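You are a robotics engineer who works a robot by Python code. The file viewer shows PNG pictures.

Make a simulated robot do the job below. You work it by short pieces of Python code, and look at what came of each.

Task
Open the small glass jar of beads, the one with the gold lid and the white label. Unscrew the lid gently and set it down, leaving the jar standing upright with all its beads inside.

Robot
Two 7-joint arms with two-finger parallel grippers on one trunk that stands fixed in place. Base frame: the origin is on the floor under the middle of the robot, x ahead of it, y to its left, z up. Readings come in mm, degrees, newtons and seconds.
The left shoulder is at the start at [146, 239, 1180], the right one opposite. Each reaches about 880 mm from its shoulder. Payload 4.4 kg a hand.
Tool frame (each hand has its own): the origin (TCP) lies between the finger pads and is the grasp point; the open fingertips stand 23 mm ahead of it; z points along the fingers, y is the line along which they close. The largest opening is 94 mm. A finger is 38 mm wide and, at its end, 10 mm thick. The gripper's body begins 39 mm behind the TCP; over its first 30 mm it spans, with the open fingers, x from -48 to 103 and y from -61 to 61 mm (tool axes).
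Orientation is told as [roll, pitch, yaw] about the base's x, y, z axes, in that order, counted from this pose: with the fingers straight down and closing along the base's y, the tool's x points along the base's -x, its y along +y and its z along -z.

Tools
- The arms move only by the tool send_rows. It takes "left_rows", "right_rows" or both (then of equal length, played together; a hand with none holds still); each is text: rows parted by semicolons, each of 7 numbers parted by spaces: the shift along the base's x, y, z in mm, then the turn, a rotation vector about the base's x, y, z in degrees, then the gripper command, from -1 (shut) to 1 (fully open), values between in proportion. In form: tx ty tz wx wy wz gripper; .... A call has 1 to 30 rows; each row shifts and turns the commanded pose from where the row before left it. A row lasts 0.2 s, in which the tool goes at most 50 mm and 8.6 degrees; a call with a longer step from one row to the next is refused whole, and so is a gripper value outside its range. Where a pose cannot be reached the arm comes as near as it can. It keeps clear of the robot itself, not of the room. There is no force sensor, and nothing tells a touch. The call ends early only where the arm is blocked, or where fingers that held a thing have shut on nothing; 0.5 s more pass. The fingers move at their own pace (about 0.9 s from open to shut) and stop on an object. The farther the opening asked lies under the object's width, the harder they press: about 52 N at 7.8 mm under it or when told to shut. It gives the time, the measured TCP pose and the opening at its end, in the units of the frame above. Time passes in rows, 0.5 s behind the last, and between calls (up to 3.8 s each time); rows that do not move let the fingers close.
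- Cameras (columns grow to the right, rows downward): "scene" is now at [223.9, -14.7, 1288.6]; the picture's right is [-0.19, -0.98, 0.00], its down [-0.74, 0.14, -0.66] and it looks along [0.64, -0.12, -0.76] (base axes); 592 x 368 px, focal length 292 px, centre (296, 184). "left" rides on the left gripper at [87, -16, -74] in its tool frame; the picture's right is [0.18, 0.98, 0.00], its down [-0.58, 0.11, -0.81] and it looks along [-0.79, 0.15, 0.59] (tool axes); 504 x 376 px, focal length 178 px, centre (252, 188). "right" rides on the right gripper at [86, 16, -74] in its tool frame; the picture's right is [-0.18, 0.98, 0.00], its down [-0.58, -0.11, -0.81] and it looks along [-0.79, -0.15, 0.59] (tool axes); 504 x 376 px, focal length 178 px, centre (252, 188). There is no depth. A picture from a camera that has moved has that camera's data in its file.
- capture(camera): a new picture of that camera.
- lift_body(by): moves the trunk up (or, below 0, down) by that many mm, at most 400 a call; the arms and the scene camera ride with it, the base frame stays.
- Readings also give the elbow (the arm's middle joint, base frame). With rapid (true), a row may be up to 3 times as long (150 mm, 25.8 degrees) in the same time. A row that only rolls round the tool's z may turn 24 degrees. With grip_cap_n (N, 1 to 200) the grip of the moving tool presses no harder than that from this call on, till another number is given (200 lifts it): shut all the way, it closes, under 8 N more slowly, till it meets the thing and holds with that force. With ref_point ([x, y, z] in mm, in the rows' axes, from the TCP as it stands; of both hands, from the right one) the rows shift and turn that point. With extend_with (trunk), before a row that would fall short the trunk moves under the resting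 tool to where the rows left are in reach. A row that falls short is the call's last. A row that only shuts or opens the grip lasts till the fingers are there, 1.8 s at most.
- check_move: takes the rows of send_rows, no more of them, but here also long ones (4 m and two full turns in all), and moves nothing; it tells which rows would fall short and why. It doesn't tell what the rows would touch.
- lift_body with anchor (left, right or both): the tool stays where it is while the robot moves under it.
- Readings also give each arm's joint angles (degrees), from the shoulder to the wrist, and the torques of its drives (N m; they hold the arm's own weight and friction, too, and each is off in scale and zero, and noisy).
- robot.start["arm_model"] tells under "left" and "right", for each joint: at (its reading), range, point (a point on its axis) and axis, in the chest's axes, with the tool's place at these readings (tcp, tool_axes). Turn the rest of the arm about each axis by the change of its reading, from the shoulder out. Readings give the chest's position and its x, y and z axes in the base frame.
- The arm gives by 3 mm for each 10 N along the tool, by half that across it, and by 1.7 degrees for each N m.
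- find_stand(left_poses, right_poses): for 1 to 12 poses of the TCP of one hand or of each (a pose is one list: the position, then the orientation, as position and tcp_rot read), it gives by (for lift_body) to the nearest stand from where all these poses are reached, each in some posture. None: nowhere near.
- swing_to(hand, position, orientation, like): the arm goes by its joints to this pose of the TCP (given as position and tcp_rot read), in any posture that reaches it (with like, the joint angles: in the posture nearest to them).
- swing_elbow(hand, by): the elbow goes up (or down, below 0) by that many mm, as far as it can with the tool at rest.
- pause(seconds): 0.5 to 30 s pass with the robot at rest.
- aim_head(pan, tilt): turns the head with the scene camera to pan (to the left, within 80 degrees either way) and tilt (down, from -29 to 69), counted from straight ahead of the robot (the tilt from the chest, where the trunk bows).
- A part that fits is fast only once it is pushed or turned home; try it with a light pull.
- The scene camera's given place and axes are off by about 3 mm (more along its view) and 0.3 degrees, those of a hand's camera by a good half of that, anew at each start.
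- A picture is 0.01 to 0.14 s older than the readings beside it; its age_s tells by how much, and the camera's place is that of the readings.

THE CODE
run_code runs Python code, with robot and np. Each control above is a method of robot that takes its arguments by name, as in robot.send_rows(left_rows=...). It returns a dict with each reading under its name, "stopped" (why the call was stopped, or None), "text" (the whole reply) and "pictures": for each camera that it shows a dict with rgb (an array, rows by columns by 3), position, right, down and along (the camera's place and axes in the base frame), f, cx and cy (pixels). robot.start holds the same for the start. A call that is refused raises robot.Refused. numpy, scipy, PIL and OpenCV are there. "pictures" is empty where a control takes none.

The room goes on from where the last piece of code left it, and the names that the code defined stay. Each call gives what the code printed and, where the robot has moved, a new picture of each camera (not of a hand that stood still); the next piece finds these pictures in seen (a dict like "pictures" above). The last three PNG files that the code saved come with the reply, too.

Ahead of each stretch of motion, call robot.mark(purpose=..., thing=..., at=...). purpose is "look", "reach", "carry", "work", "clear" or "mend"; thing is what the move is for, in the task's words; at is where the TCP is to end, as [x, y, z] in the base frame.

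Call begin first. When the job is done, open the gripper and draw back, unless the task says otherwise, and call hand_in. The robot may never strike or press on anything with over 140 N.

Request:
begin()

```text
The code runs in /workdir/runs/start0.
time: 0.0
left_position: [488.8, 250.1, 1192.2]
left_tcp_rot: [-0.1, -0.1, 0.1]
left_finger_gap: 94.1
left_joint angles: [86.3, 80.7, -36.8, 126.0, 112.3, -108.4, 70.9]
left_joint torques: [17.1, 8.04, 9.39, -4.13, -0.22, 0.13, -0.06]
left_elbow: [353.8, 543.6, 1234.3]
right_position: [442.6, -125.0, 1187.9]
right_tcp_rot: [0.0, 0.0, 0.0]
right_finger_gap: 93.8
right_joint angles: [95.5, 58.8, -40.3, 131.0, -66.8, 110.1, -81.9]
right_joint torques: [24.02, 7.21, 12.61, -3.44, -0.04, -0.01, -0.05]
right_elbow: [456.6, -447.0, 1216.7]
trunk travel left (down, up): [-181.0, 208.0]
chest position: [99.8, 0.6, 1171.8]
chest axes: [[0.9624, -0.0002, -0.2718], [0.0002, 1.0, 0.0], [0.2718, -0.0001, 0.9624]]
head pan, tilt: [-10.8, 49.0]
at 0 s; pictures: scene, right, left
```

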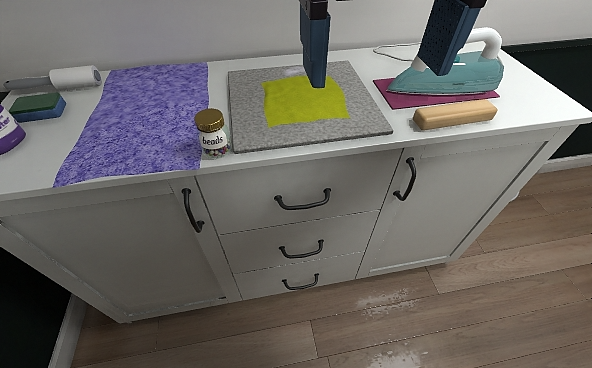

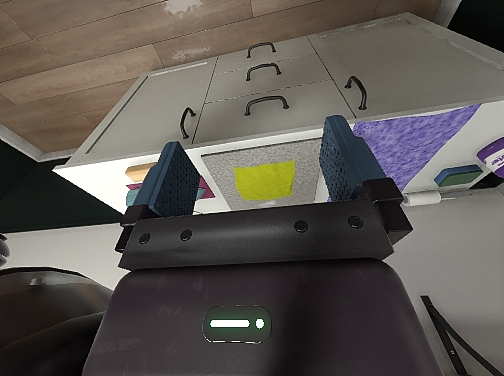

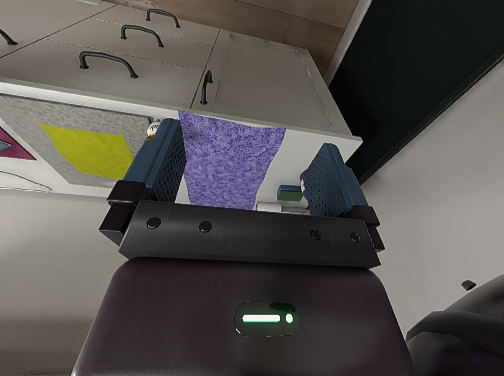

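```python
from PIL import Image
import json
S=robot.start
print(S.keys())
for k,p in S['pictures'].items():
    print(k,{a:(b if a!='rgb' else b.shape) for a,b in p.items()})
print(S['arm_model'])
def crop(p,box,s,name):
    im=Image.fromarray(np.asarray(p['rgb']).astype('uint8')).crop(box)
    im=im.resize((im.width*s,im.height*s),Image.BICUBIC); im.save(name)
crop(S['pictures']['scene'],(170,90,260,180),10,'a.png')
crop(S['pictures']['scene'],(0,0,592,368),3,'b.png')
crop(S['pictures']['left'],(110,90,200,180),8,'c.png')
```

```text
dict_keys(['stopped', 'text', 'time', 'left_position', 'left_tcp_rot', 'left_finger_gap', 'left_joint angles', 'left_joint torques', 'left_elbow', 'right_position', 'right_tcp_rot', 'right_finger_gap', 'right_joint angles', 'right_joint torques', 'right_elbow', 'trunk travel left (down, up)', 'chest position', 'chest axes', 'head pan, tilt', 'pictures', 'arm_model'])
scene {'position': array([ 223.9,  -14.7, 1288.6]), 'right': array([-0.1881, -0.9821,  0.    ]), 'down': array([-0.7417,  0.1421, -0.6556]), 'along': array([ 0.6438, -0.1233, -0.7551]), 'f': 291.5, 'cx': 296.0, 'cy': 184.0, 'age_s': 0.087, 'rgb': (368, 592, 3)}
right {'position': array([ 355.9, -108.5, 1263.7]), 'right': array([ 0.1846,  0.9828, -0.0012]), 'down': array([ 0.5811, -0.1082,  0.8066]), 'along': array([ 0.7926, -0.1497, -0.5911]), 'f': 178.3, 'cx': 252.0, 'cy': 188.0, 'age_s': 0.077, 'rgb': (376, 504, 3)}
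left {'position': array([ 402.6,  232.4, 1268.3]), 'right': array([-0.184,  0.983,  0.   ]), 'down': array([0.5813, 0.1088, 0.8064]), 'along': array([ 0.7926,  0.1483, -0.5915]), 'f': 178.3, 'cx': 252.0, 'cy': 188.0, 'age_s': 0.082, 'rgb': (376, 504, 3)}
{'left': {'at': [86.27, 80.69, -36.83, 125.95, 112.32, -108.35, 70.87], 'range': [[-66.0, 170.0], [-23.0, 147.0], [-147.0, 147.0], [2.0, 144.0], [-164.0, 164.0], [-115.0, 115.0], [-172.0, 172.0]], 'point': [[20.0, 170.8, 0.0], [41.8, 238.7, 19.5], [91.8, 335.7, 46.1], [227.1, 546.8, 128.8], [273.1, 460.9, 189.8], [323.5, 250.2, 281.0], [338.4, 250.2, 228.0]], 'axis': [[0.0, -0.9553, -0.2955], [0.0651, -0.2949, 0.9533], [-0.4452, -0.8636, -0.2367], [0.6758, -0.1507, -0.7215], [-0.2141, 0.8966, -0.3878], [-0.9091, -0.3281, -0.2567], [-0.2718, 0.0002, 0.9624]], 'slides': [False, False, False, False, False, False, False], 'tcp': [367.5, 250.1, 125.0], 'tool_axes': [[-0.9624, -0.0004, -0.2718], [-0.0004, 1.0, -0.0003], [0.2718, -0.0002, -0.9624]]}, 'right': {'at': [95.51, 58.83, -40.29, 130.99, -66.82, 110.15, -81.92], 'range': [[-66.0, 170.0], [-23.0, 147.0], [-147.0, 147.0], [2.0, 144.0], [-164.0, 164.0], [-115.0, 115.0], [-172.0, 172.0]], 'point': [[20.0, -170.8, 0.0], [41.8, -237.7, 22.9], [125.3, -306.6, 52.6], [331.5, -445.3, 141.7], [332.3, -342.7, 193.7], [280.5, -124.2, 263.2], [295.5, -124.2, 210.3]], 'axis': [[0.0, -0.9553, 0.2955], [0.0959, -0.2942, -0.9509], [0.7439, -0.6136, 0.2649], [-0.5665, -0.3688, 0.7369], [-0.2203, 0.9295, 0.2958], [-0.953, -0.1404, -0.2686], [0.2713, 0.0, -0.9625]], 'slides': [False, False, False, False, False, False, False], 'tcp': [324.5, -124.2, 107.3], 'tool_axes': [[-0.9625, 0.0001, -0.2713], [0.0001, 1.0, 0.0001], [0.2713, 0.0, -0.9625]]}}
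at 0 s; pictures: a.png, b.png, c.png
```

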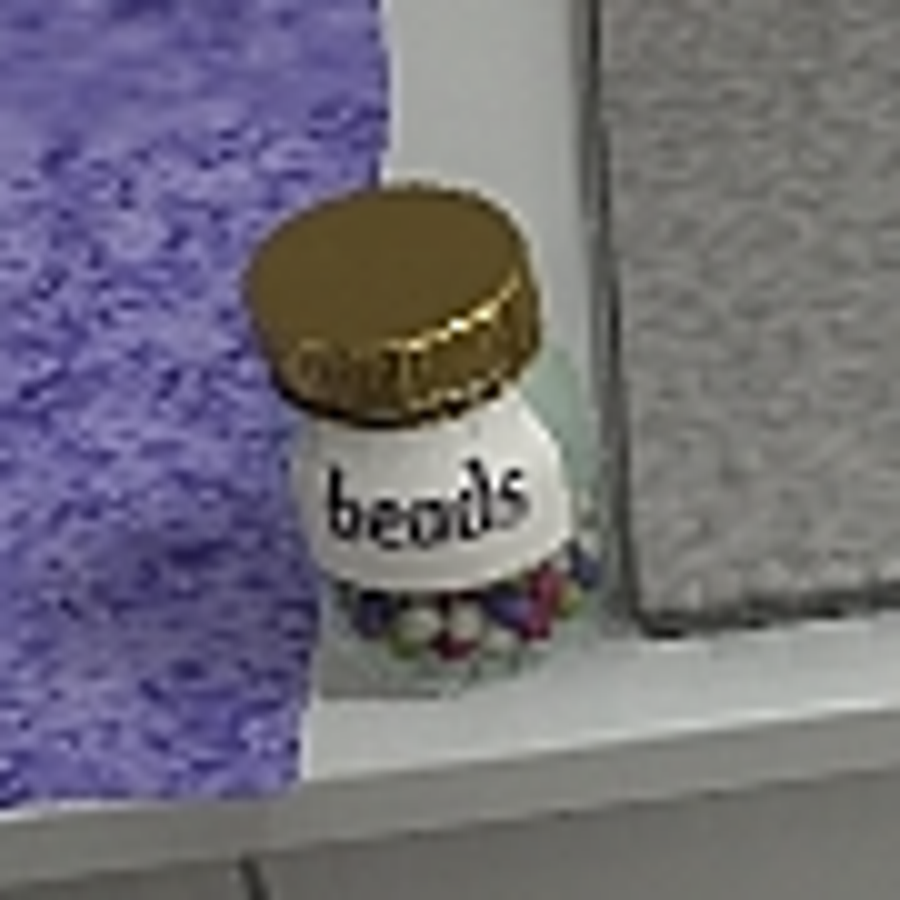

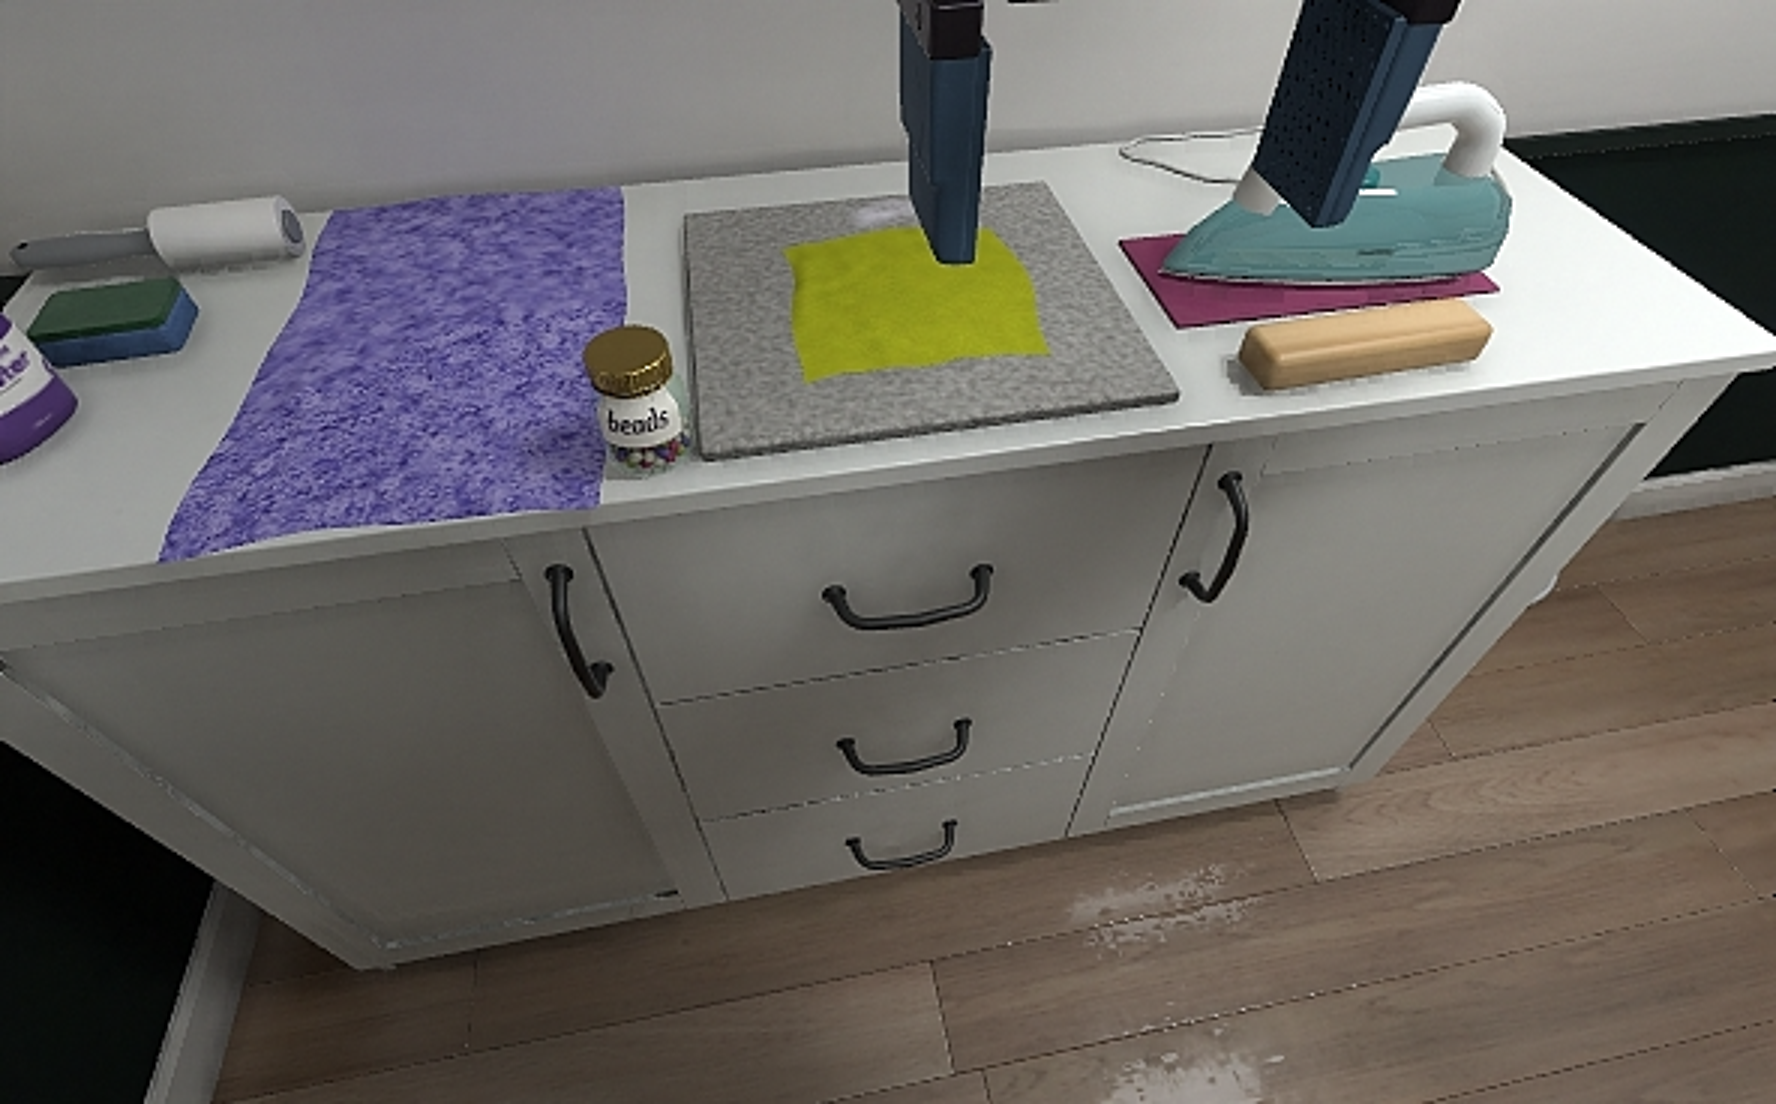

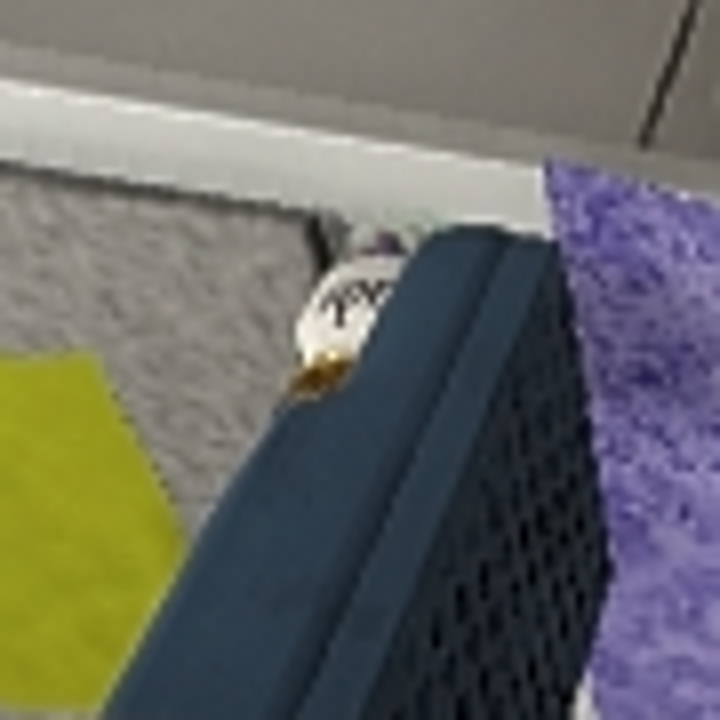

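```python
P=S['pictures']
crop(P['right'],(190,125,350,225),8,'a.png')
crop(P['scene'],(210,50,410,170),6,'b.png')
crop(P['left'],(20,85,300,215),5,'c.png')
```

```text
at 0 s; pictures: a.png, b.png, c.png
```

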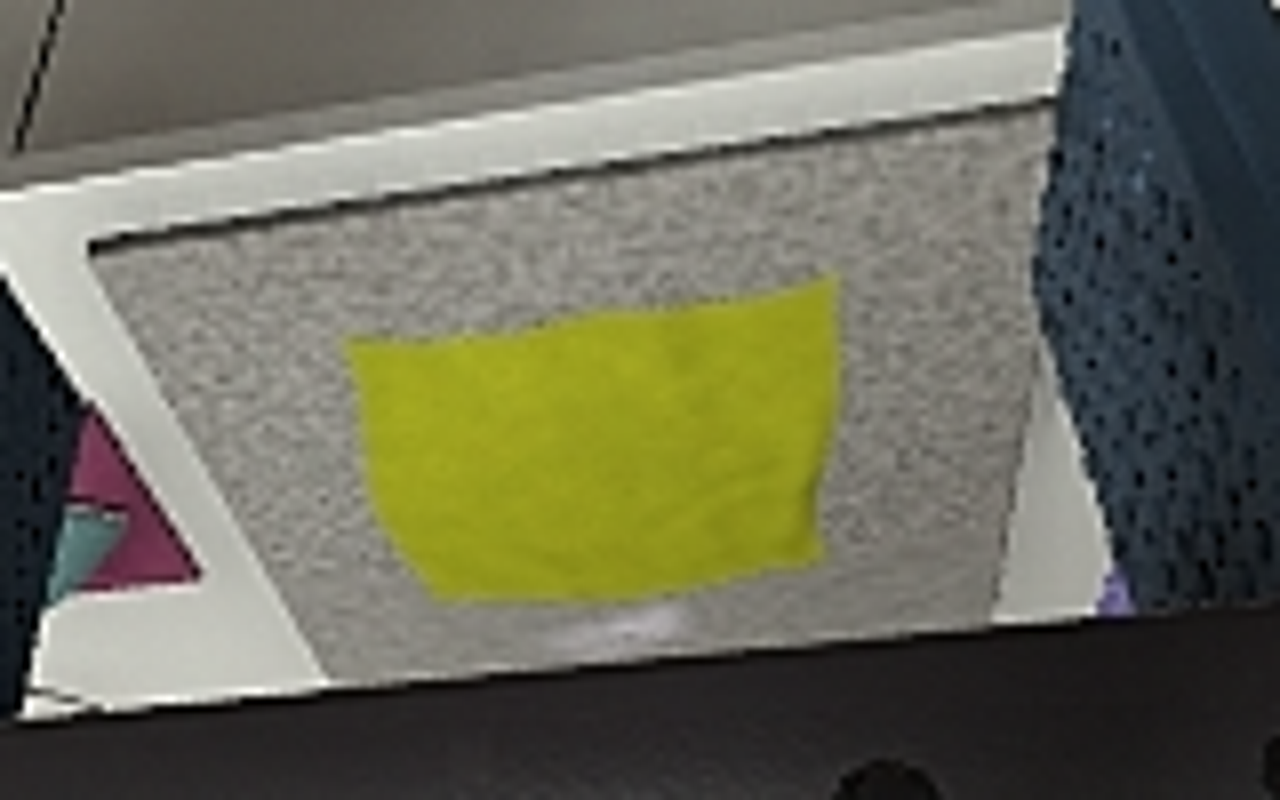

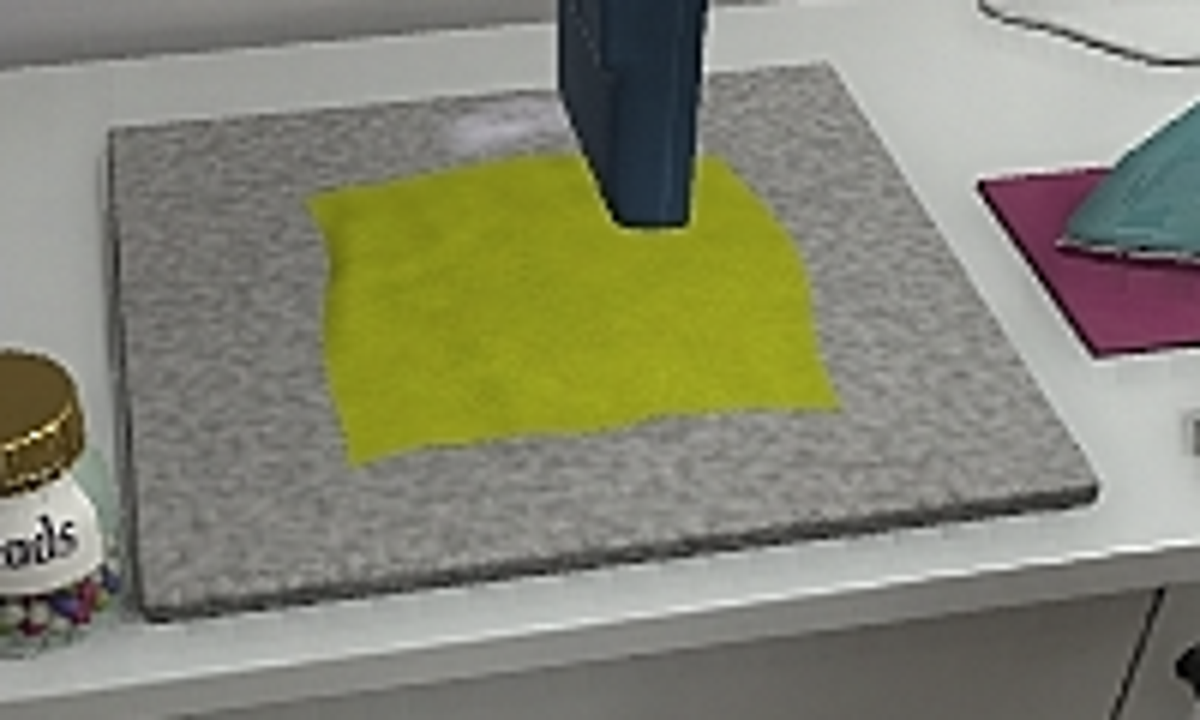

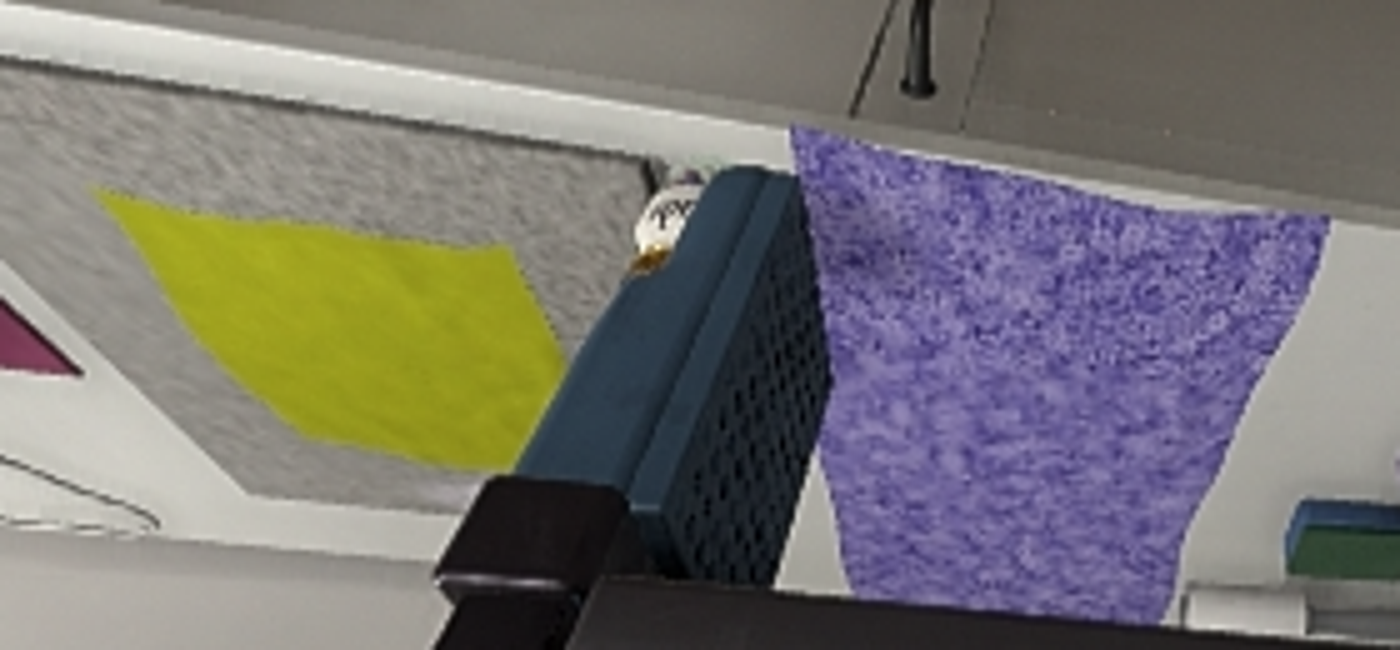

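```python
def ray(p,u,v):
    d=p['along']+p['right']*(u-p['cx'])/p['f']+p['down']*(v-p['cy'])/p['f']
    return np.array(p['position'],float),d/np.linalg.norm(d)
def tri(obs):
    A=np.zeros((3,3));b=np.zeros(3);R=[]
    for p,u,v in obs:
        o,d=ray(p,u,v);M=np.eye(3)-np.outer(d,d);A+=M;b+=M@o;R.append((o,M))
    x=np.linalg.solve(A,b)
    return x.round(1),[round(float(np.linalg.norm(M@(x-o))),1) for o,M in R]
def proj(p,X):
    d=np.asarray(X,float)-p['position']
    z=d@p['along']
    return np.stack([p['cx']+p['f']*(d@p['right'])/z,p['cy']+p['f']*(d@p['down'])/z],-1)
def onz(p,u,v,z):
    o,d=ray(p,u,v);return (o+d*(z-o[2])/d[2]).round(1)
r=lambda x,y:(P['right'],190+x/8,125+y/8)
s=lambda x,y:(P['scene'],210+x/6,50+y/6)
l=lambda x,y:(P['left'],20+x/5,85+y/5)
print('yel near-left',tri([r(838,271),s(352,467),l(510,246)]))
print('yel near-right',tri([r(343,339),s(842,411),l(92,186)]))
print('yel far-left',tri([r(825,563),s(305,197)]))
print('yel far-right',tri([r(436,601),s(716,155),l(303,436)]))
print('mat near-right top',tri([r(89,256),s(1098,482)]))
print('mat far-right top',tri([l(248,494),s(829,62)]))
print('mat near-left top',tri([l(640,162),s(146,606)]))
print('pink',tri([l(84,376),s(977,183),r(202,579)]))
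print('purple near right',tri([l(790,124),(P['scene'],200,169.8)]))
print('purple near left',tri([l(1331,215),(P['scene'],159/3,562/3)]))
```

```text
yel near-left (array([758.7, -53. , 871.4]), [0.7, 0.9, 0.9])
yel near-right (array([ 762.2, -248.9,  868. ]), [1.2, 1.1, 0.2])
yel far-left (array([965.3, -57.6, 866.6]), [1.3, 1.3])
yel far-right (array([ 954.3, -251.1,  872.1]), [2.5, 1.7, 1.9])
mat near-right top (array([ 706.9, -334.8,  861.8]), [0.3, 0.3])
mat far-right top (array([1035.1, -329.9,  869.6]), [0.5, 0.5])
mat near-left top (array([695.9,  27.4, 869.7]), [0.2, 0.2])
pink (array([ 932.6, -372. ,  858.2]), [1.0, 1.1, 2.1])
purple near right (array([667.5,  99.9, 858.1]), [1.5, 1.5])
purple near left (array([665.3, 373.2, 864.1]), [0.4, 0.4])
at 0 s; pictures: none, as the robot has not moved
```

```python
from PIL import ImageDraw
ps=P['scene']
for uv in [(216,159.7),(202,156),(232,151.5),(200,168),(240,163)]:
    print(uv,onz(ps,*uv,859))
for z in (940,950,960,970,980):
    print(z,onz(ps,208.5,117,z),np.linalg.norm(onz(ps,194.3,119.5,z)-onz(ps,222.7,114.5,z)))
ims=[robot.capture(camera='scene')['pictures']['scene'] for i in range(6)]
pa=dict(ims[0]);pa['rgb']=np.mean([i['rgb'] for i in ims],0)
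print(pa['position'],pa['along'])
crop(pa,(180,95,250,175),13,'a.png')
```

```text
(216, 159.7) [688.3  67.7 859. ]
(202, 156) [705.4  96.9 859. ]
(232, 151.5) [707.5  33.5 859. ]
(200, 168) [669.8 100.2 859. ]
(240, 163) [669.   18.8 859. ]
940 [726.1  65.4 940. ] 55.436630489235185
950 [711.7  63.1 950. ] 53.82434393469186
960 [697.3  60.8 960. ] 52.22307918918608
970 [682.9  58.5 970. ] 50.61076960489734
980 [668.5  56.2 980. ] 49.09786146055652
[ 223.9  -14.7 1288.6] [ 0.6438 -0.1233 -0.7551]
at 0 s; pictures: a.png
```

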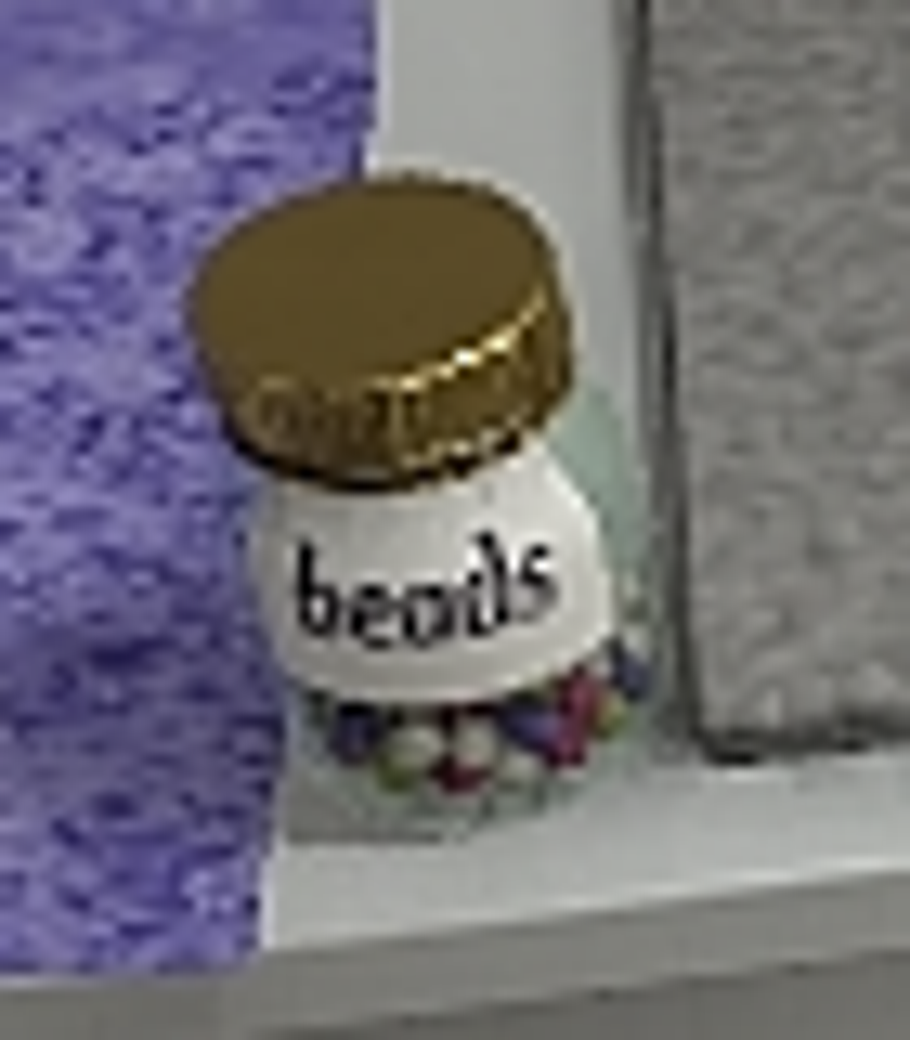

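```python
def overlay(p,box,s,circs,name,pts=[]):
    im=Image.fromarray(np.asarray(p['rgb']).astype('uint8')).crop(box)
    im=im.resize((im.width*s,im.height*s),Image.BICUBIC);d=ImageDraw.Draw(im)
    t=np.linspace(0,2*np.pi,90)
    for (x,y,z,r,c) in circs:
        uv=(proj(p,np.stack([x+r*np.cos(t),y+r*np.sin(t),z+0*t],1))-box[:2])*s
        d.line([tuple(a) for a in uv],fill=c,width=1)
    for X in pts:
        a=(proj(p,X)-box[:2])*s; d.ellipse([a[0]-3,a[1]-3,a[0]+3,a[1]+3],outline='red')
    im.save(name)
jx,jy=719,64.3
C=[(jx,jy,945,27,'red'),(jx,jy,927,27,'red'),(jx,jy,907,32,'cyan'),(jx,jy,882,32,'cyan'),(jx,jy,859,31,'lime')]
overlay(pa,(180,95,250,175),13,C,'a.png')
overlay(P['left'],(130,100,190,160),14,C,'b.png')
print(tri([(pa,180+490/13,95+540/13),(P['left'],110+340/8,90+323/8)]))
```

```text
(array([694.6,  52.7, 915.3]), [0.9, 0.9])
at 0 s; pictures: a.png, b.png
```

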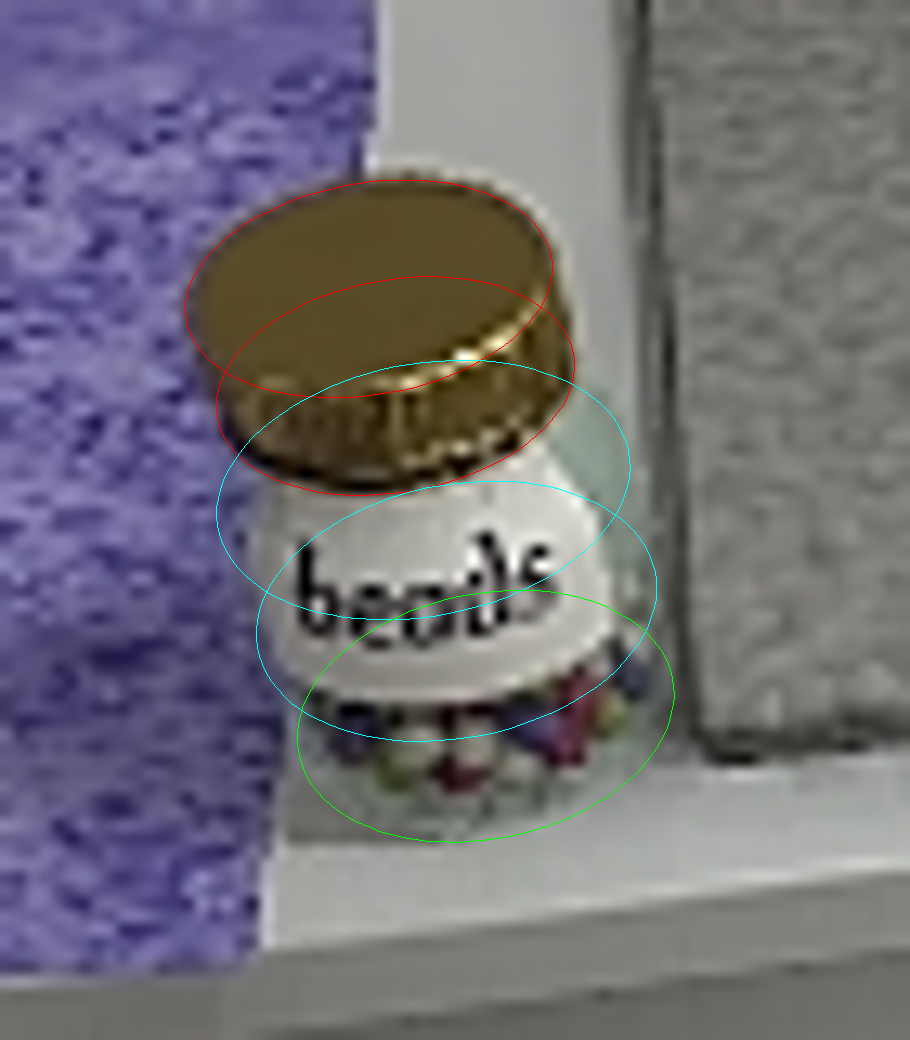

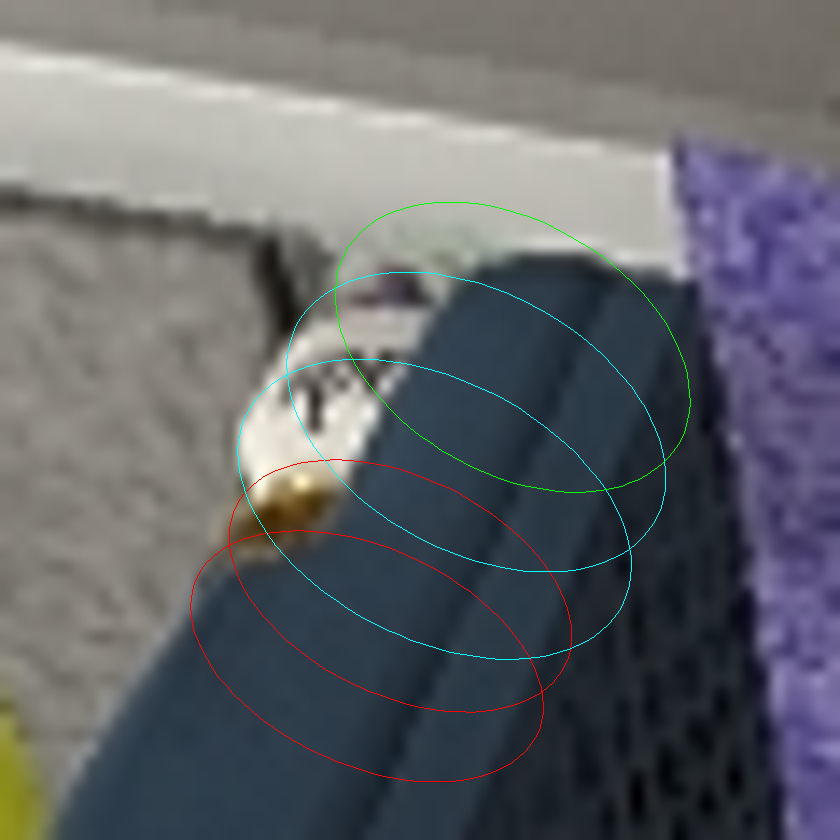

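```python
from scipy.spatial.transform import Rotation as Ro
R0=np.diag([-1.,1,-1])
def Rof(rpy): return Ro.from_euler('xyz',rpy,degrees=True).as_matrix()@R0
def rpyof(R): return Ro.from_matrix(R@R0.T).as_euler('xyz',degrees=True)
def intool(p,pos,rpy):
    R=Rof(rpy);q=dict(p);q['position']=R.T@(p['position']-np.array(pos))
    for k in('right','down','along'):q[k]=R.T@p[k]
    return q
tl=intool(P['left'],S['left_position'],S['left_tcp_rot']);tr=intool(P['right'],S['right_position'],S['right_tcp_rot'])
print(tl['position'],tr['position'])
crop(P['left'],(60,100,430,376),4,'a.png');crop(P['right'],(70,100,440,376),4,'b.png')
```

```text
[ 86.0978102  -17.68258097 -76.21963927] [ 86.7  16.5 -75.8]
at 0 s; pictures: a.png, b.png
```

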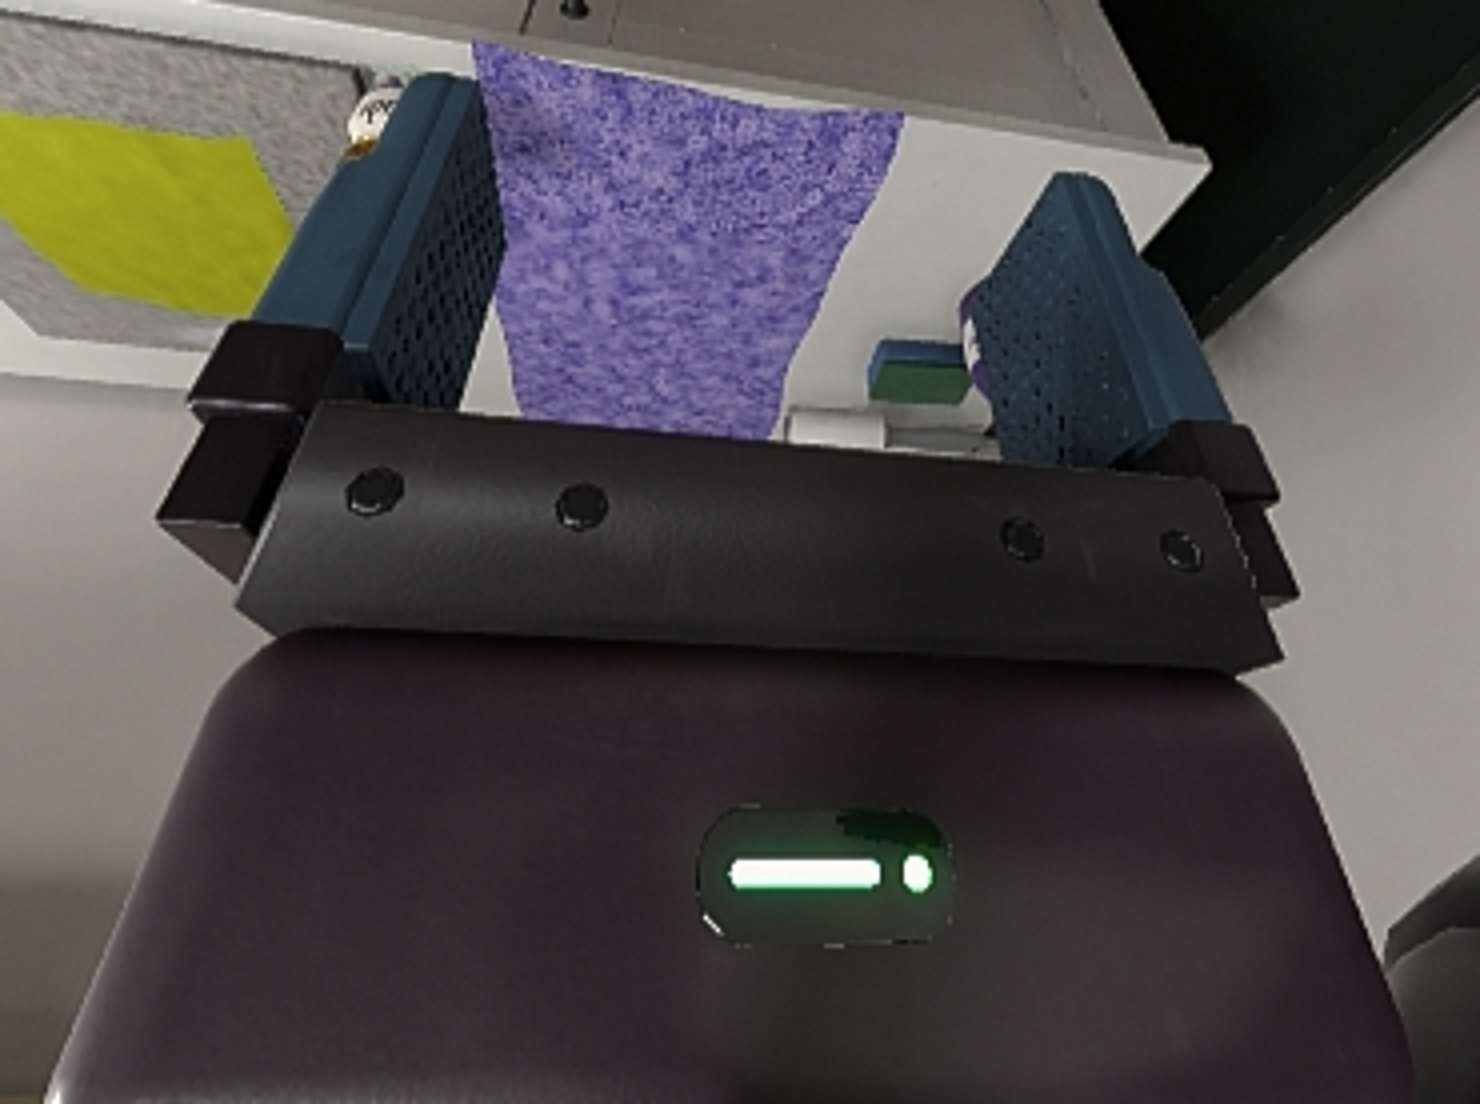

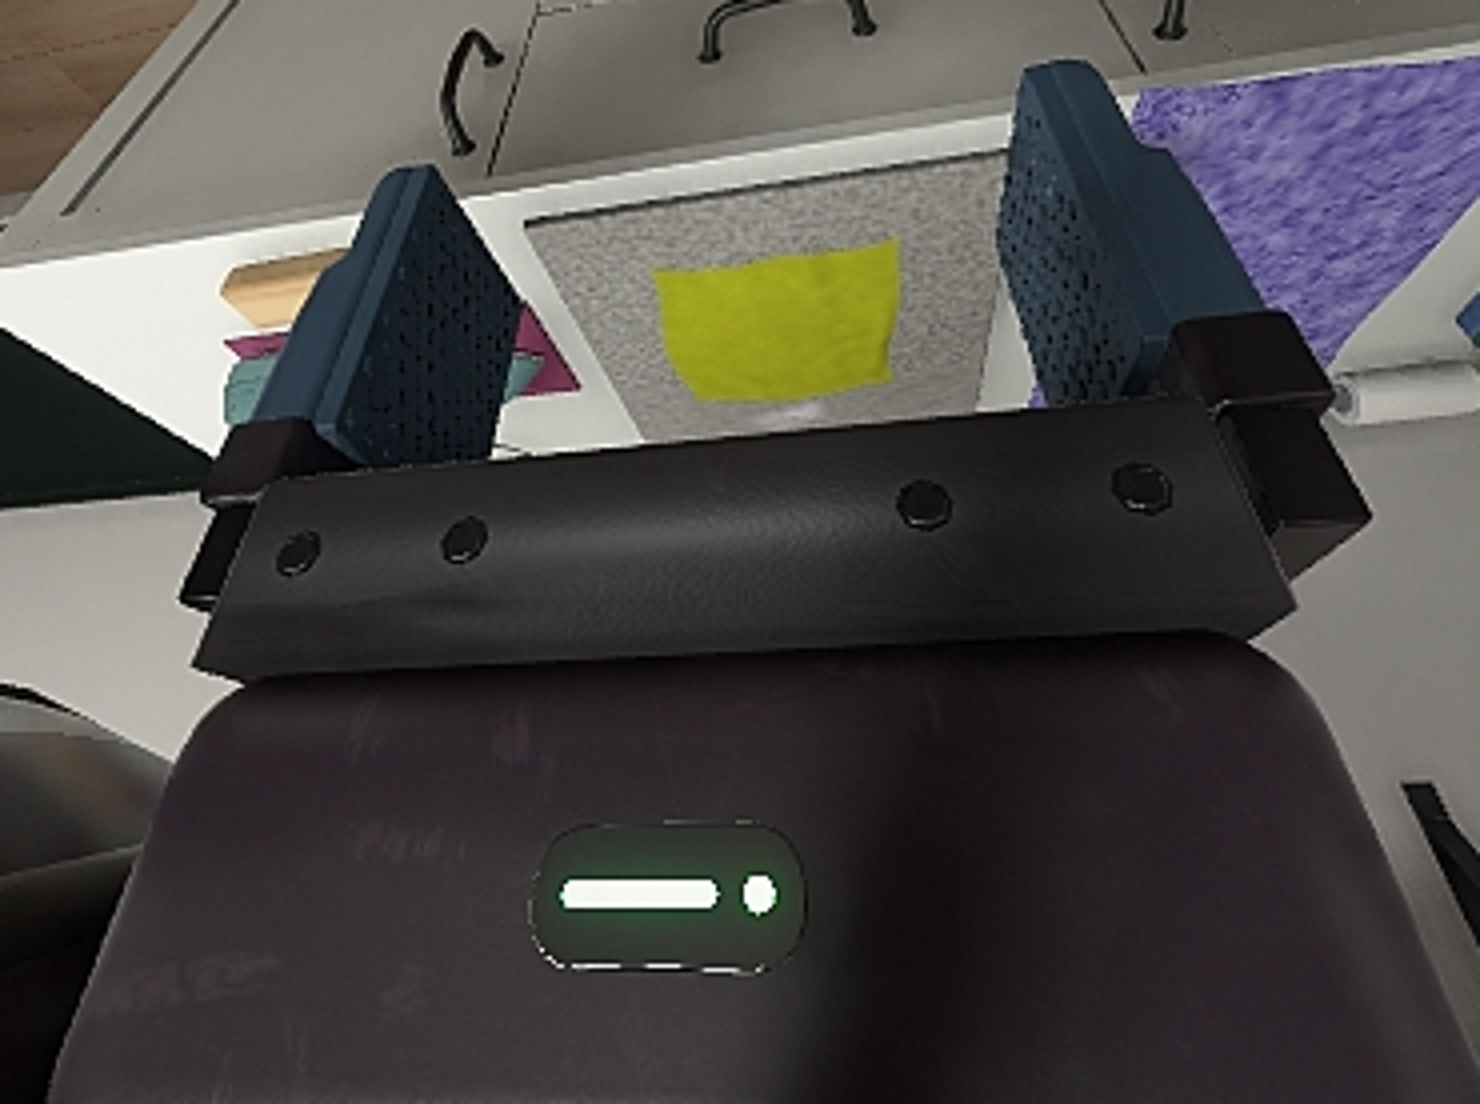

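```python
L=lambda x,y:(tl,60+x/4,100+y/4); Rr=lambda x,y:(tr,70+x/4,100+y/4)
for n,a,b in [('rail front -',(318,402),(268,478)),('rail front +',(1213,480),(1205,398)),('rail rear -',(235,603),(192,667)),('rail rear +',(1283,657),(1297,607)),('led',(917,873),(759,894)),('tip-',(472,80),(430,167)),('tip+',(1058,175),(1025,68)),('slider',(157,520),(180,600)),('body corner',(290,634),(250,682)),('pad base',(365,350),(335,438)),('knuckle',(190,402),(201,495))]:
    print(n,tri([L(*a),Rr(*b)]))
AM=S['arm_model']
def fk(side,q,chest=None,full=False):
    m=AM[side];cp,ca=chest or (S['chest position'],S['chest axes'])
    R=np.array(ca).T.copy();t=np.array(cp,float);pts=[];axs=[]
    for i in range(7):
        a=np.array(m['axis'][i]);a=a/np.linalg.norm(a);p=np.array(m['point'][i])
        pts.append(R@p+t);axs.append(R@a)
        Ri=Ro.from_rotvec(a*np.radians(q[i]-m['at'][i])).as_matrix()
        t=t+R@(p-Ri@p);R=R@Ri
    X=R@np.array(m['tcp'])+t;Rt=R@np.array(m['tool_axes']).T
    return (X,Rt,np.array(pts),np.array(axs)) if full else (X,Rt)
for sd in('left','right'):
    X,Rt,pts,ax=fk(sd,S[sd+'_joint angles'],full=True);print(X.round(1),Rt.round(2),pts.round(0))
```

```text
rail front - (array([ 23.6, -48.5, -40.1]), [0.6, 0.6])
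rail front + (array([ 13.3,  55. , -34.5]), [0.2, 0.2])
rail rear - (array([ 24.5, -47.5, -59.6]), [0.2, 0.2])
rail rear + (array([ 13.4,  54.5, -56.5]), [0.0, 0.0])
led (array([ 20.3,   6.4, -76.5]), [0.5, 0.5])
tip- (array([ 13.7, -51.7,  26.2]), [0.8, 0.8])
tip+ (array([11.2, 51.7, 29.8]), [1.4, 1.4])
slider (array([ 17.5, -60. , -50.6]), [0.0, 0.0])
body corner (array([ 19.6, -44.9, -60.2]), [0.0, 0.0])
pad base (array([ 14.8, -50.2, -28.9]), [0.2, 0.2])
knuckle (array([ 19.3, -61.6, -39. ]), [0.5, 0.5])
[ 487.3  250.7 1192.5] [[-1. -0.  0.]
 [ 0.  1.  0.]
 [-0.  0. -1.]] [[ 119.  171. 1166.]
 [ 145.  239. 1179.]
 [ 201.  336. 1191.]
 [ 353.  547. 1234.]
 [ 414.  461. 1280.]
 [ 487.  251. 1355.]
 [ 487.  251. 1300.]]
[ 441.1 -123.4 1186.7] [[-1. -0. -0.]
 [-0.  1.  0.]
 [ 0.  0. -1.]] [[ 119. -170. 1166.]
 [ 146. -237. 1182.]
 [ 235. -306. 1188.]
 [ 457. -445. 1218.]
 [ 472. -342. 1268.]
 [ 441. -124. 1349.]
 [ 441. -123. 1294.]]
at 0 s; pictures: none, as the robot has not moved
```

```python
print('door handle top',tri([(P['scene'],559/3,571/3),l(918,90),(P['right'],70+1170/4,100+33/4)]))
print('drawer handle L',tri([(P['scene'],832/3,594/3),(P['right'],70+863/4,100+28/4),(P['left'],134,76)]))
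print('door gap top',tri([(P['scene'],585/3,530/3),l(852,115)]))
for uv in [(209,100),(229,100),(208,75),(228,75),(57,175),(72,150),(88,120),(100,97),(26,135),(5,153),(60,117),(17,122),(40,150)]:print(uv,onz(ps,*uv,859))
def prof(n,a=0.2):
    t=(np.arange(n)+.5)/n;v=np.minimum(1,np.minimum(t,1-t)/a);v=np.sin(v*np.pi/2)
    return np.r_[0,np.cumsum(v)/v.sum()]
def bez(pts,s):
    pts=[np.asarray(p,float) for p in pts]
    while len(pts)>1: pts=[a*(1-s)+b*s for a,b in zip(pts,pts[1:])]
    return pts[0]
def rows(Xs,Rs,g):
    out=[];g=np.broadcast_to(g,(len(Xs)-1,))
    for i in range(1,len(Xs)):
        d=Xs[i]-Xs[i-1];w=Ro.from_matrix(Rs[i]@Rs[i-1].T).as_rotvec(degrees=True)
        out.append(' '.join('%.3f'%v for v in [*d,*w,g[i-1]]))
    return '; '.join(out)
def path(pts,rv,n,g,a=0.2):
    s=prof(n,a);return rows([bez(pts,k) for k in s],[Ro.from_rotvec(np.array(rv,float)*k,degrees=True).as_matrix() for k in s],g)
G=lambda mm:mm/47-1
rr=path([S['right_position'],[500,30,1000],[530,64,890],[625,64,890]],[0,-90,0],30,1)
lr=path([S['left_position'],[660,130,1170],[719,64,1120],[719,64,1030]],[0,0,-200],30,1)
print(robot.check_move(left_rows=lr,right_rows=rr))
```

```text
door handle top (array([682.8, 148.2, 783.3]), [0.8, 0.8, 0.7])
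drawer handle L (array([682. , -57.1, 708.9]), [2.9, 1.9, 1.1])
door gap top (array([681.2, 119.9, 823.5]), [0.8, 0.8])
(209, 100) [917.2  83.1 859. ]
(229, 100) [907.4  32.  859. ]
(208, 75) [1047.7   86.4  859. ]
(228, 75) [1036.9   29.7  859. ]
(57, 175) [703.8 381.4 859. ]
(72, 150) [777.7 374.5 859. ]
(88, 120) [885.3 369.3 859. ]
(100, 97) [985.4 365.1 859. ]
(26, 135) [851.9 493.2 859. ]
(5, 153) [794.6 513.1 859. ]
(60, 117) [910.9 439.6 859. ]
(17, 122) [908.8 534.1 859. ]
(40, 150) [790.8 442.7 859. ]
{'stopped': None, 'text': 'every row is in reach', 'every row is in reach': '', 'pictures': {}}
at 0 s; pictures: scene
```

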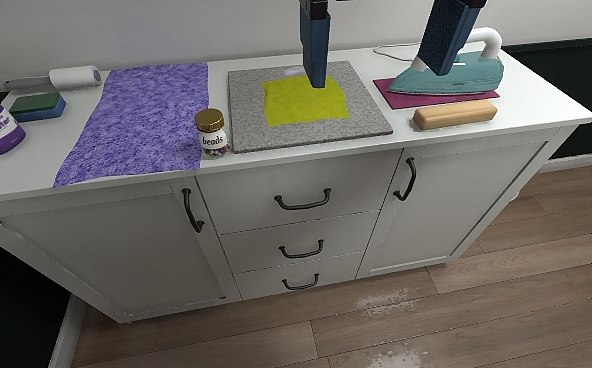

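```python
def ik(side,q,X,R,chest=None,it=30):
    q=np.array(q,float)
    for _ in range(it):
        x,r,p,a=fk(side,q,chest,True)
        e=np.r_[(X-x)/300,Ro.from_matrix(R@r.T).as_rotvec()]
        J=np.vstack([np.cross(a,x-p).T/300,a.T])
        q+=np.degrees(J.T@np.linalg.solve(J@J.T+1e-4*np.eye(6),e))
        if np.linalg.norm(e)<1e-4:break
    return q
for sd,pts,rv in [('right',[S['right_position'],[500,30,1000],[530,64,890],[719,64,890]],[0,-90,0]),('left',[S['left_position'],[660,130,1170],[719,64,1120],[719,64,955]],[0,0,-200])]:
    q=S[sd+'_joint angles']
    for k in np.linspace(0,1,30): q=ik(sd,q,bez(pts,k),Ro.from_rotvec(np.array(rv)*k,degrees=True).as_matrix()@R0)
    print(sd,q.round(0),fk(sd,q,full=True)[2][[3,5]].round(0))
lp=np.array(S['left_position']);rp=np.array(S['right_position'])
f=lambda d,w,g=1:' '.join('%.1f'%v for v in [*d,*w,g])
Z=f([0,0,0],[0,0,0])
for y0 in (-190,-200,-210,-220):
  for turn in (300,330):
    dl=np.array([719,64,1030])-lp;dr=np.array([625,64,890])-rp
    l_='; '.join([f(dl/2,[0,0,y0/2])]*2+[f([0,0,-75],[0,0,0])]+[f([0,0,0],[0,0,turn/3])]*3)
    r_='; '.join([f(dr/2,[0,-45,0])]*2+[f([94,0,0],[0,0,0])]+[Z]*3)
    print(y0,turn,robot.check_move(left_rows=l_,right_rows=r_)['text'])
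```

```text
right [  90.   20. -101.   82. -194.   86.  -60.] [[ 505. -228. 1070.]
 [ 557.   64.  890.]]
left [  87.   37.  -62.   77.   77.  -93. -144.] [[ 502.  334. 1107.]
 [ 719.   64. 1117.]]
-190 300 every row is in reach
-190 330 every row is in reach
-200 300 every row is in reach
-200 330 every row is in reach
-210 300 every row is in reach
-210 330 every row is in reach
-220 300 every row is in reach
-220 330 every row is in reach
at 0 s; pictures: scene
```

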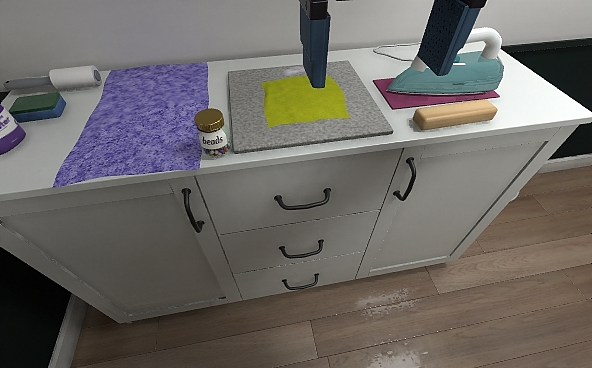

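```python
from scipy.optimize import least_squares
def ikq3(side,q,X,R,q3):
    def F(q):
        x,r=fk(side,q);return np.r_[(X-x),Ro.from_matrix(R@r.T).as_rotvec()*300,(q[2]-q3)]
    o=least_squares(F,q);return o.x,o.cost
for yaw in (0,15):
  for X in ([625,64,890],[719,64,890]):
    q=np.array([90,20,-101,82,-194,86,-60.])
    for q3 in (-120,-100,-80,-60,-40,-20):
        q,c=ikq3('right',q,np.array(X),Rof([0,-90,yaw]),q3);print(yaw,X[0],q.round(0),fk('right',q,full=True)[2][3].round(0),round(c,2))
print(robot.find_stand(left_poses=[[719,64,955,0,0,150],[750,440,885,0,0,90]],right_poses=[[719,64,890,0,-90,0]]))
```

```text
0 625 [ 104.   14. -120.   97. -177.  104.  -43.] [ 514. -171. 1140.] 0.0
0 625 [  86.   21. -100.   97. -199.  101.  -65.] [ 497. -244. 1046.] 0.0
0 625 [  68.   21.  -80.   97. -217.   91.  -83.] [ 442. -277.  951.] 0.0
0 625 [  50.   14.  -60.   97. -232.   76.  -99.] [ 358. -266.  866.] 0.0
0 625 [  33.   -1.  -40.   96. -246.   54. -113.] [ 249. -198.  812.] 0.0
0 625 [  18.  -24.  -20.   95. -261.   26. -125.] [150. -73. 831.] 0.0
0 719 [ 103.   15. -120.   81. -178.   88.  -44.] [ 514. -174. 1139.] 0.0
0 719 [  89.   20. -100.   82. -195.   86.  -61.] [ 503. -231. 1065.] 0.0
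0 719 [  75.   20.  -80.   82. -211.   80.  -76.] [ 468. -257.  986.] 0.0
0 719 [  60.   15.  -60.   81. -225.   69.  -90.] [ 412. -250.  912.] 0.0
0 719 [  48.    4.  -40.   81. -239.   54. -103.] [ 341. -205.  856.] 0.0
0 719 [  38.  -12.  -20.   80. -253.   36. -114.] [ 272. -126.  838.] 0.0
15 625 [ 102.   21. -120.  101. -193.   93.  -45.] [ 519. -214. 1139.] 0.0
15 625 [  84.   27. -100.  101. -208.   86.  -65.] [ 495. -285. 1049.] 0.0
15 625 [  67.   27.  -80.  101. -219.   75.  -82.] [ 440. -317.  958.] 0.0
15 625 [  49.   21.  -60.  101. -228.   60.  -98.] [ 359. -307.  873.] 0.0
15 625 [  33.    6.  -40.  100. -233.   41. -118.] [ 256. -241.  812.] 0.0
15 625 [  19.  -18.  -20.  100. -219.   19. -159.] [ 157. -112.  815.] 0.0
15 719 [ 102.   21. -120.   86. -193.   78.  -42.] [ 519. -213. 1142.] 0.0
15 719 [  88.   26. -100.   86. -205.   72.  -58.] [ 503. -269. 1069.] 0.0
15 719 [  73.   26.  -80.   86. -215.   64.  -74.] [ 466. -296.  991.] 0.0
15 719 [  59.   21.  -60.   86. -224.   53.  -89.] [ 411. -289.  915.] 0.0
15 719 [  47.    9.  -40.   85. -230.   39. -107.] [ 342. -244.  854.] 0.0
15 719 [  37.   -7.  -20.   85. -229.   23. -133.] [ 273. -159.  828.] 0.0
{'stopped': None, 'text': 'by: -100.0', 'by': -100.0, 'pictures': {}}
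at 0 s; pictures: scene
```

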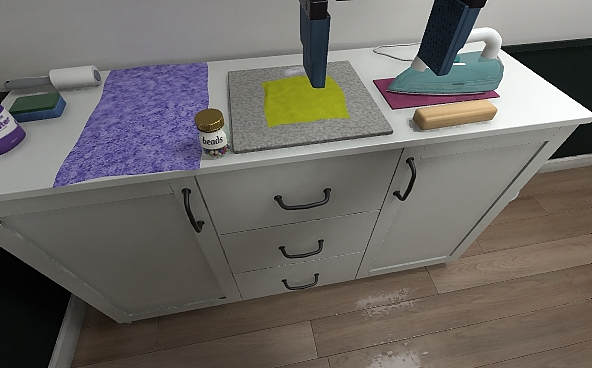

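```python
print(robot.find_stand(left_poses=[[719,64,955,0,0,150]])['text'])
print(robot.find_stand(left_poses=[[750,440,885,0,0,90]])['text'])
print(robot.find_stand(right_poses=[[719,64,890,0,-90,0]])['text'])
print(robot.find_stand(right_poses=[[625,64,890,0,-90,0]])['text'])
print(robot.find_stand(right_poses=[[719,64,890,0,-89,10]])['text'])
print(robot.find_stand(left_poses=[[719,64,955,0,0,150]],right_poses=[[719,64,890,0,-90,0]])['text'])
q1,c=ikq3('right',np.array([50,14,-60,97,-52,-76,81.]),np.array([620,47,892]),Rof([0,-90,10]),-62)
print(q1.round(0),c)
q0=np.array(S['right_joint angles'])
for k in np.linspace(0,1,11):
    x,r,p,a=fk('right',q0+(q1-q0)*k,full=True);print(round(k,1),x.round(0),r[:,2].round(2),(x+r@[100,16,-70]).round(0),p[3].round(0))
```

```text
by: -100.0
by: -100.0
by: -100.0
by: 0.0
by: 0.0
by: -100.0
[ 50.  22. -62. 103. -48. -67.  83.] 1.4585474123729067e-26
0.0 [ 441. -123. 1187.] [-0.  0. -1.] [ 341. -107. 1257.] [ 457. -445. 1218.]
0.1 [ 438.  -64. 1161.] [-0.2   0.29 -0.94] [ 365.  -43. 1258.] [ 467. -433. 1184.]
0.2 [ 438.   -8. 1149.] [-0.35  0.55 -0.76] [ 407.    8. 1267.] [ 472. -421. 1148.]
0.3 [ 448.   40. 1146.] [-0.4   0.77 -0.5 ] [ 469.   38. 1267.] [ 473. -410. 1112.]
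0.4 [ 471.   77. 1144.] [-0.34  0.92 -0.21] [ 539.   49. 1243.] [ 469. -397. 1075.]
0.5 [ 505.  102. 1136.] [-0.16  0.99  0.04] [ 600.   45. 1189.] [ 462. -385. 1038.]
0.6 [ 546.  114. 1115.] [0.1  0.97 0.23] [ 639.   34. 1110.] [ 450. -372. 1002.]
0.7 [ 586.  112. 1079.] [0.39 0.87 0.31] [ 648.   25. 1018.] [ 433. -358.  968.]
0.8 [ 616.   98. 1026.] [0.67 0.69 0.28] [629.  24. 929.] [ 414. -344.  935.]
0.9 [629.  76. 962.] [0.88 0.45 0.17] [592.  34. 852.] [ 390. -330.  905.]
1.0 [620.  47. 892.] [ 0.98  0.17 -0.  ] [548.  51. 792.] [ 364. -314.  878.]
at 0 s; pictures: scene
```

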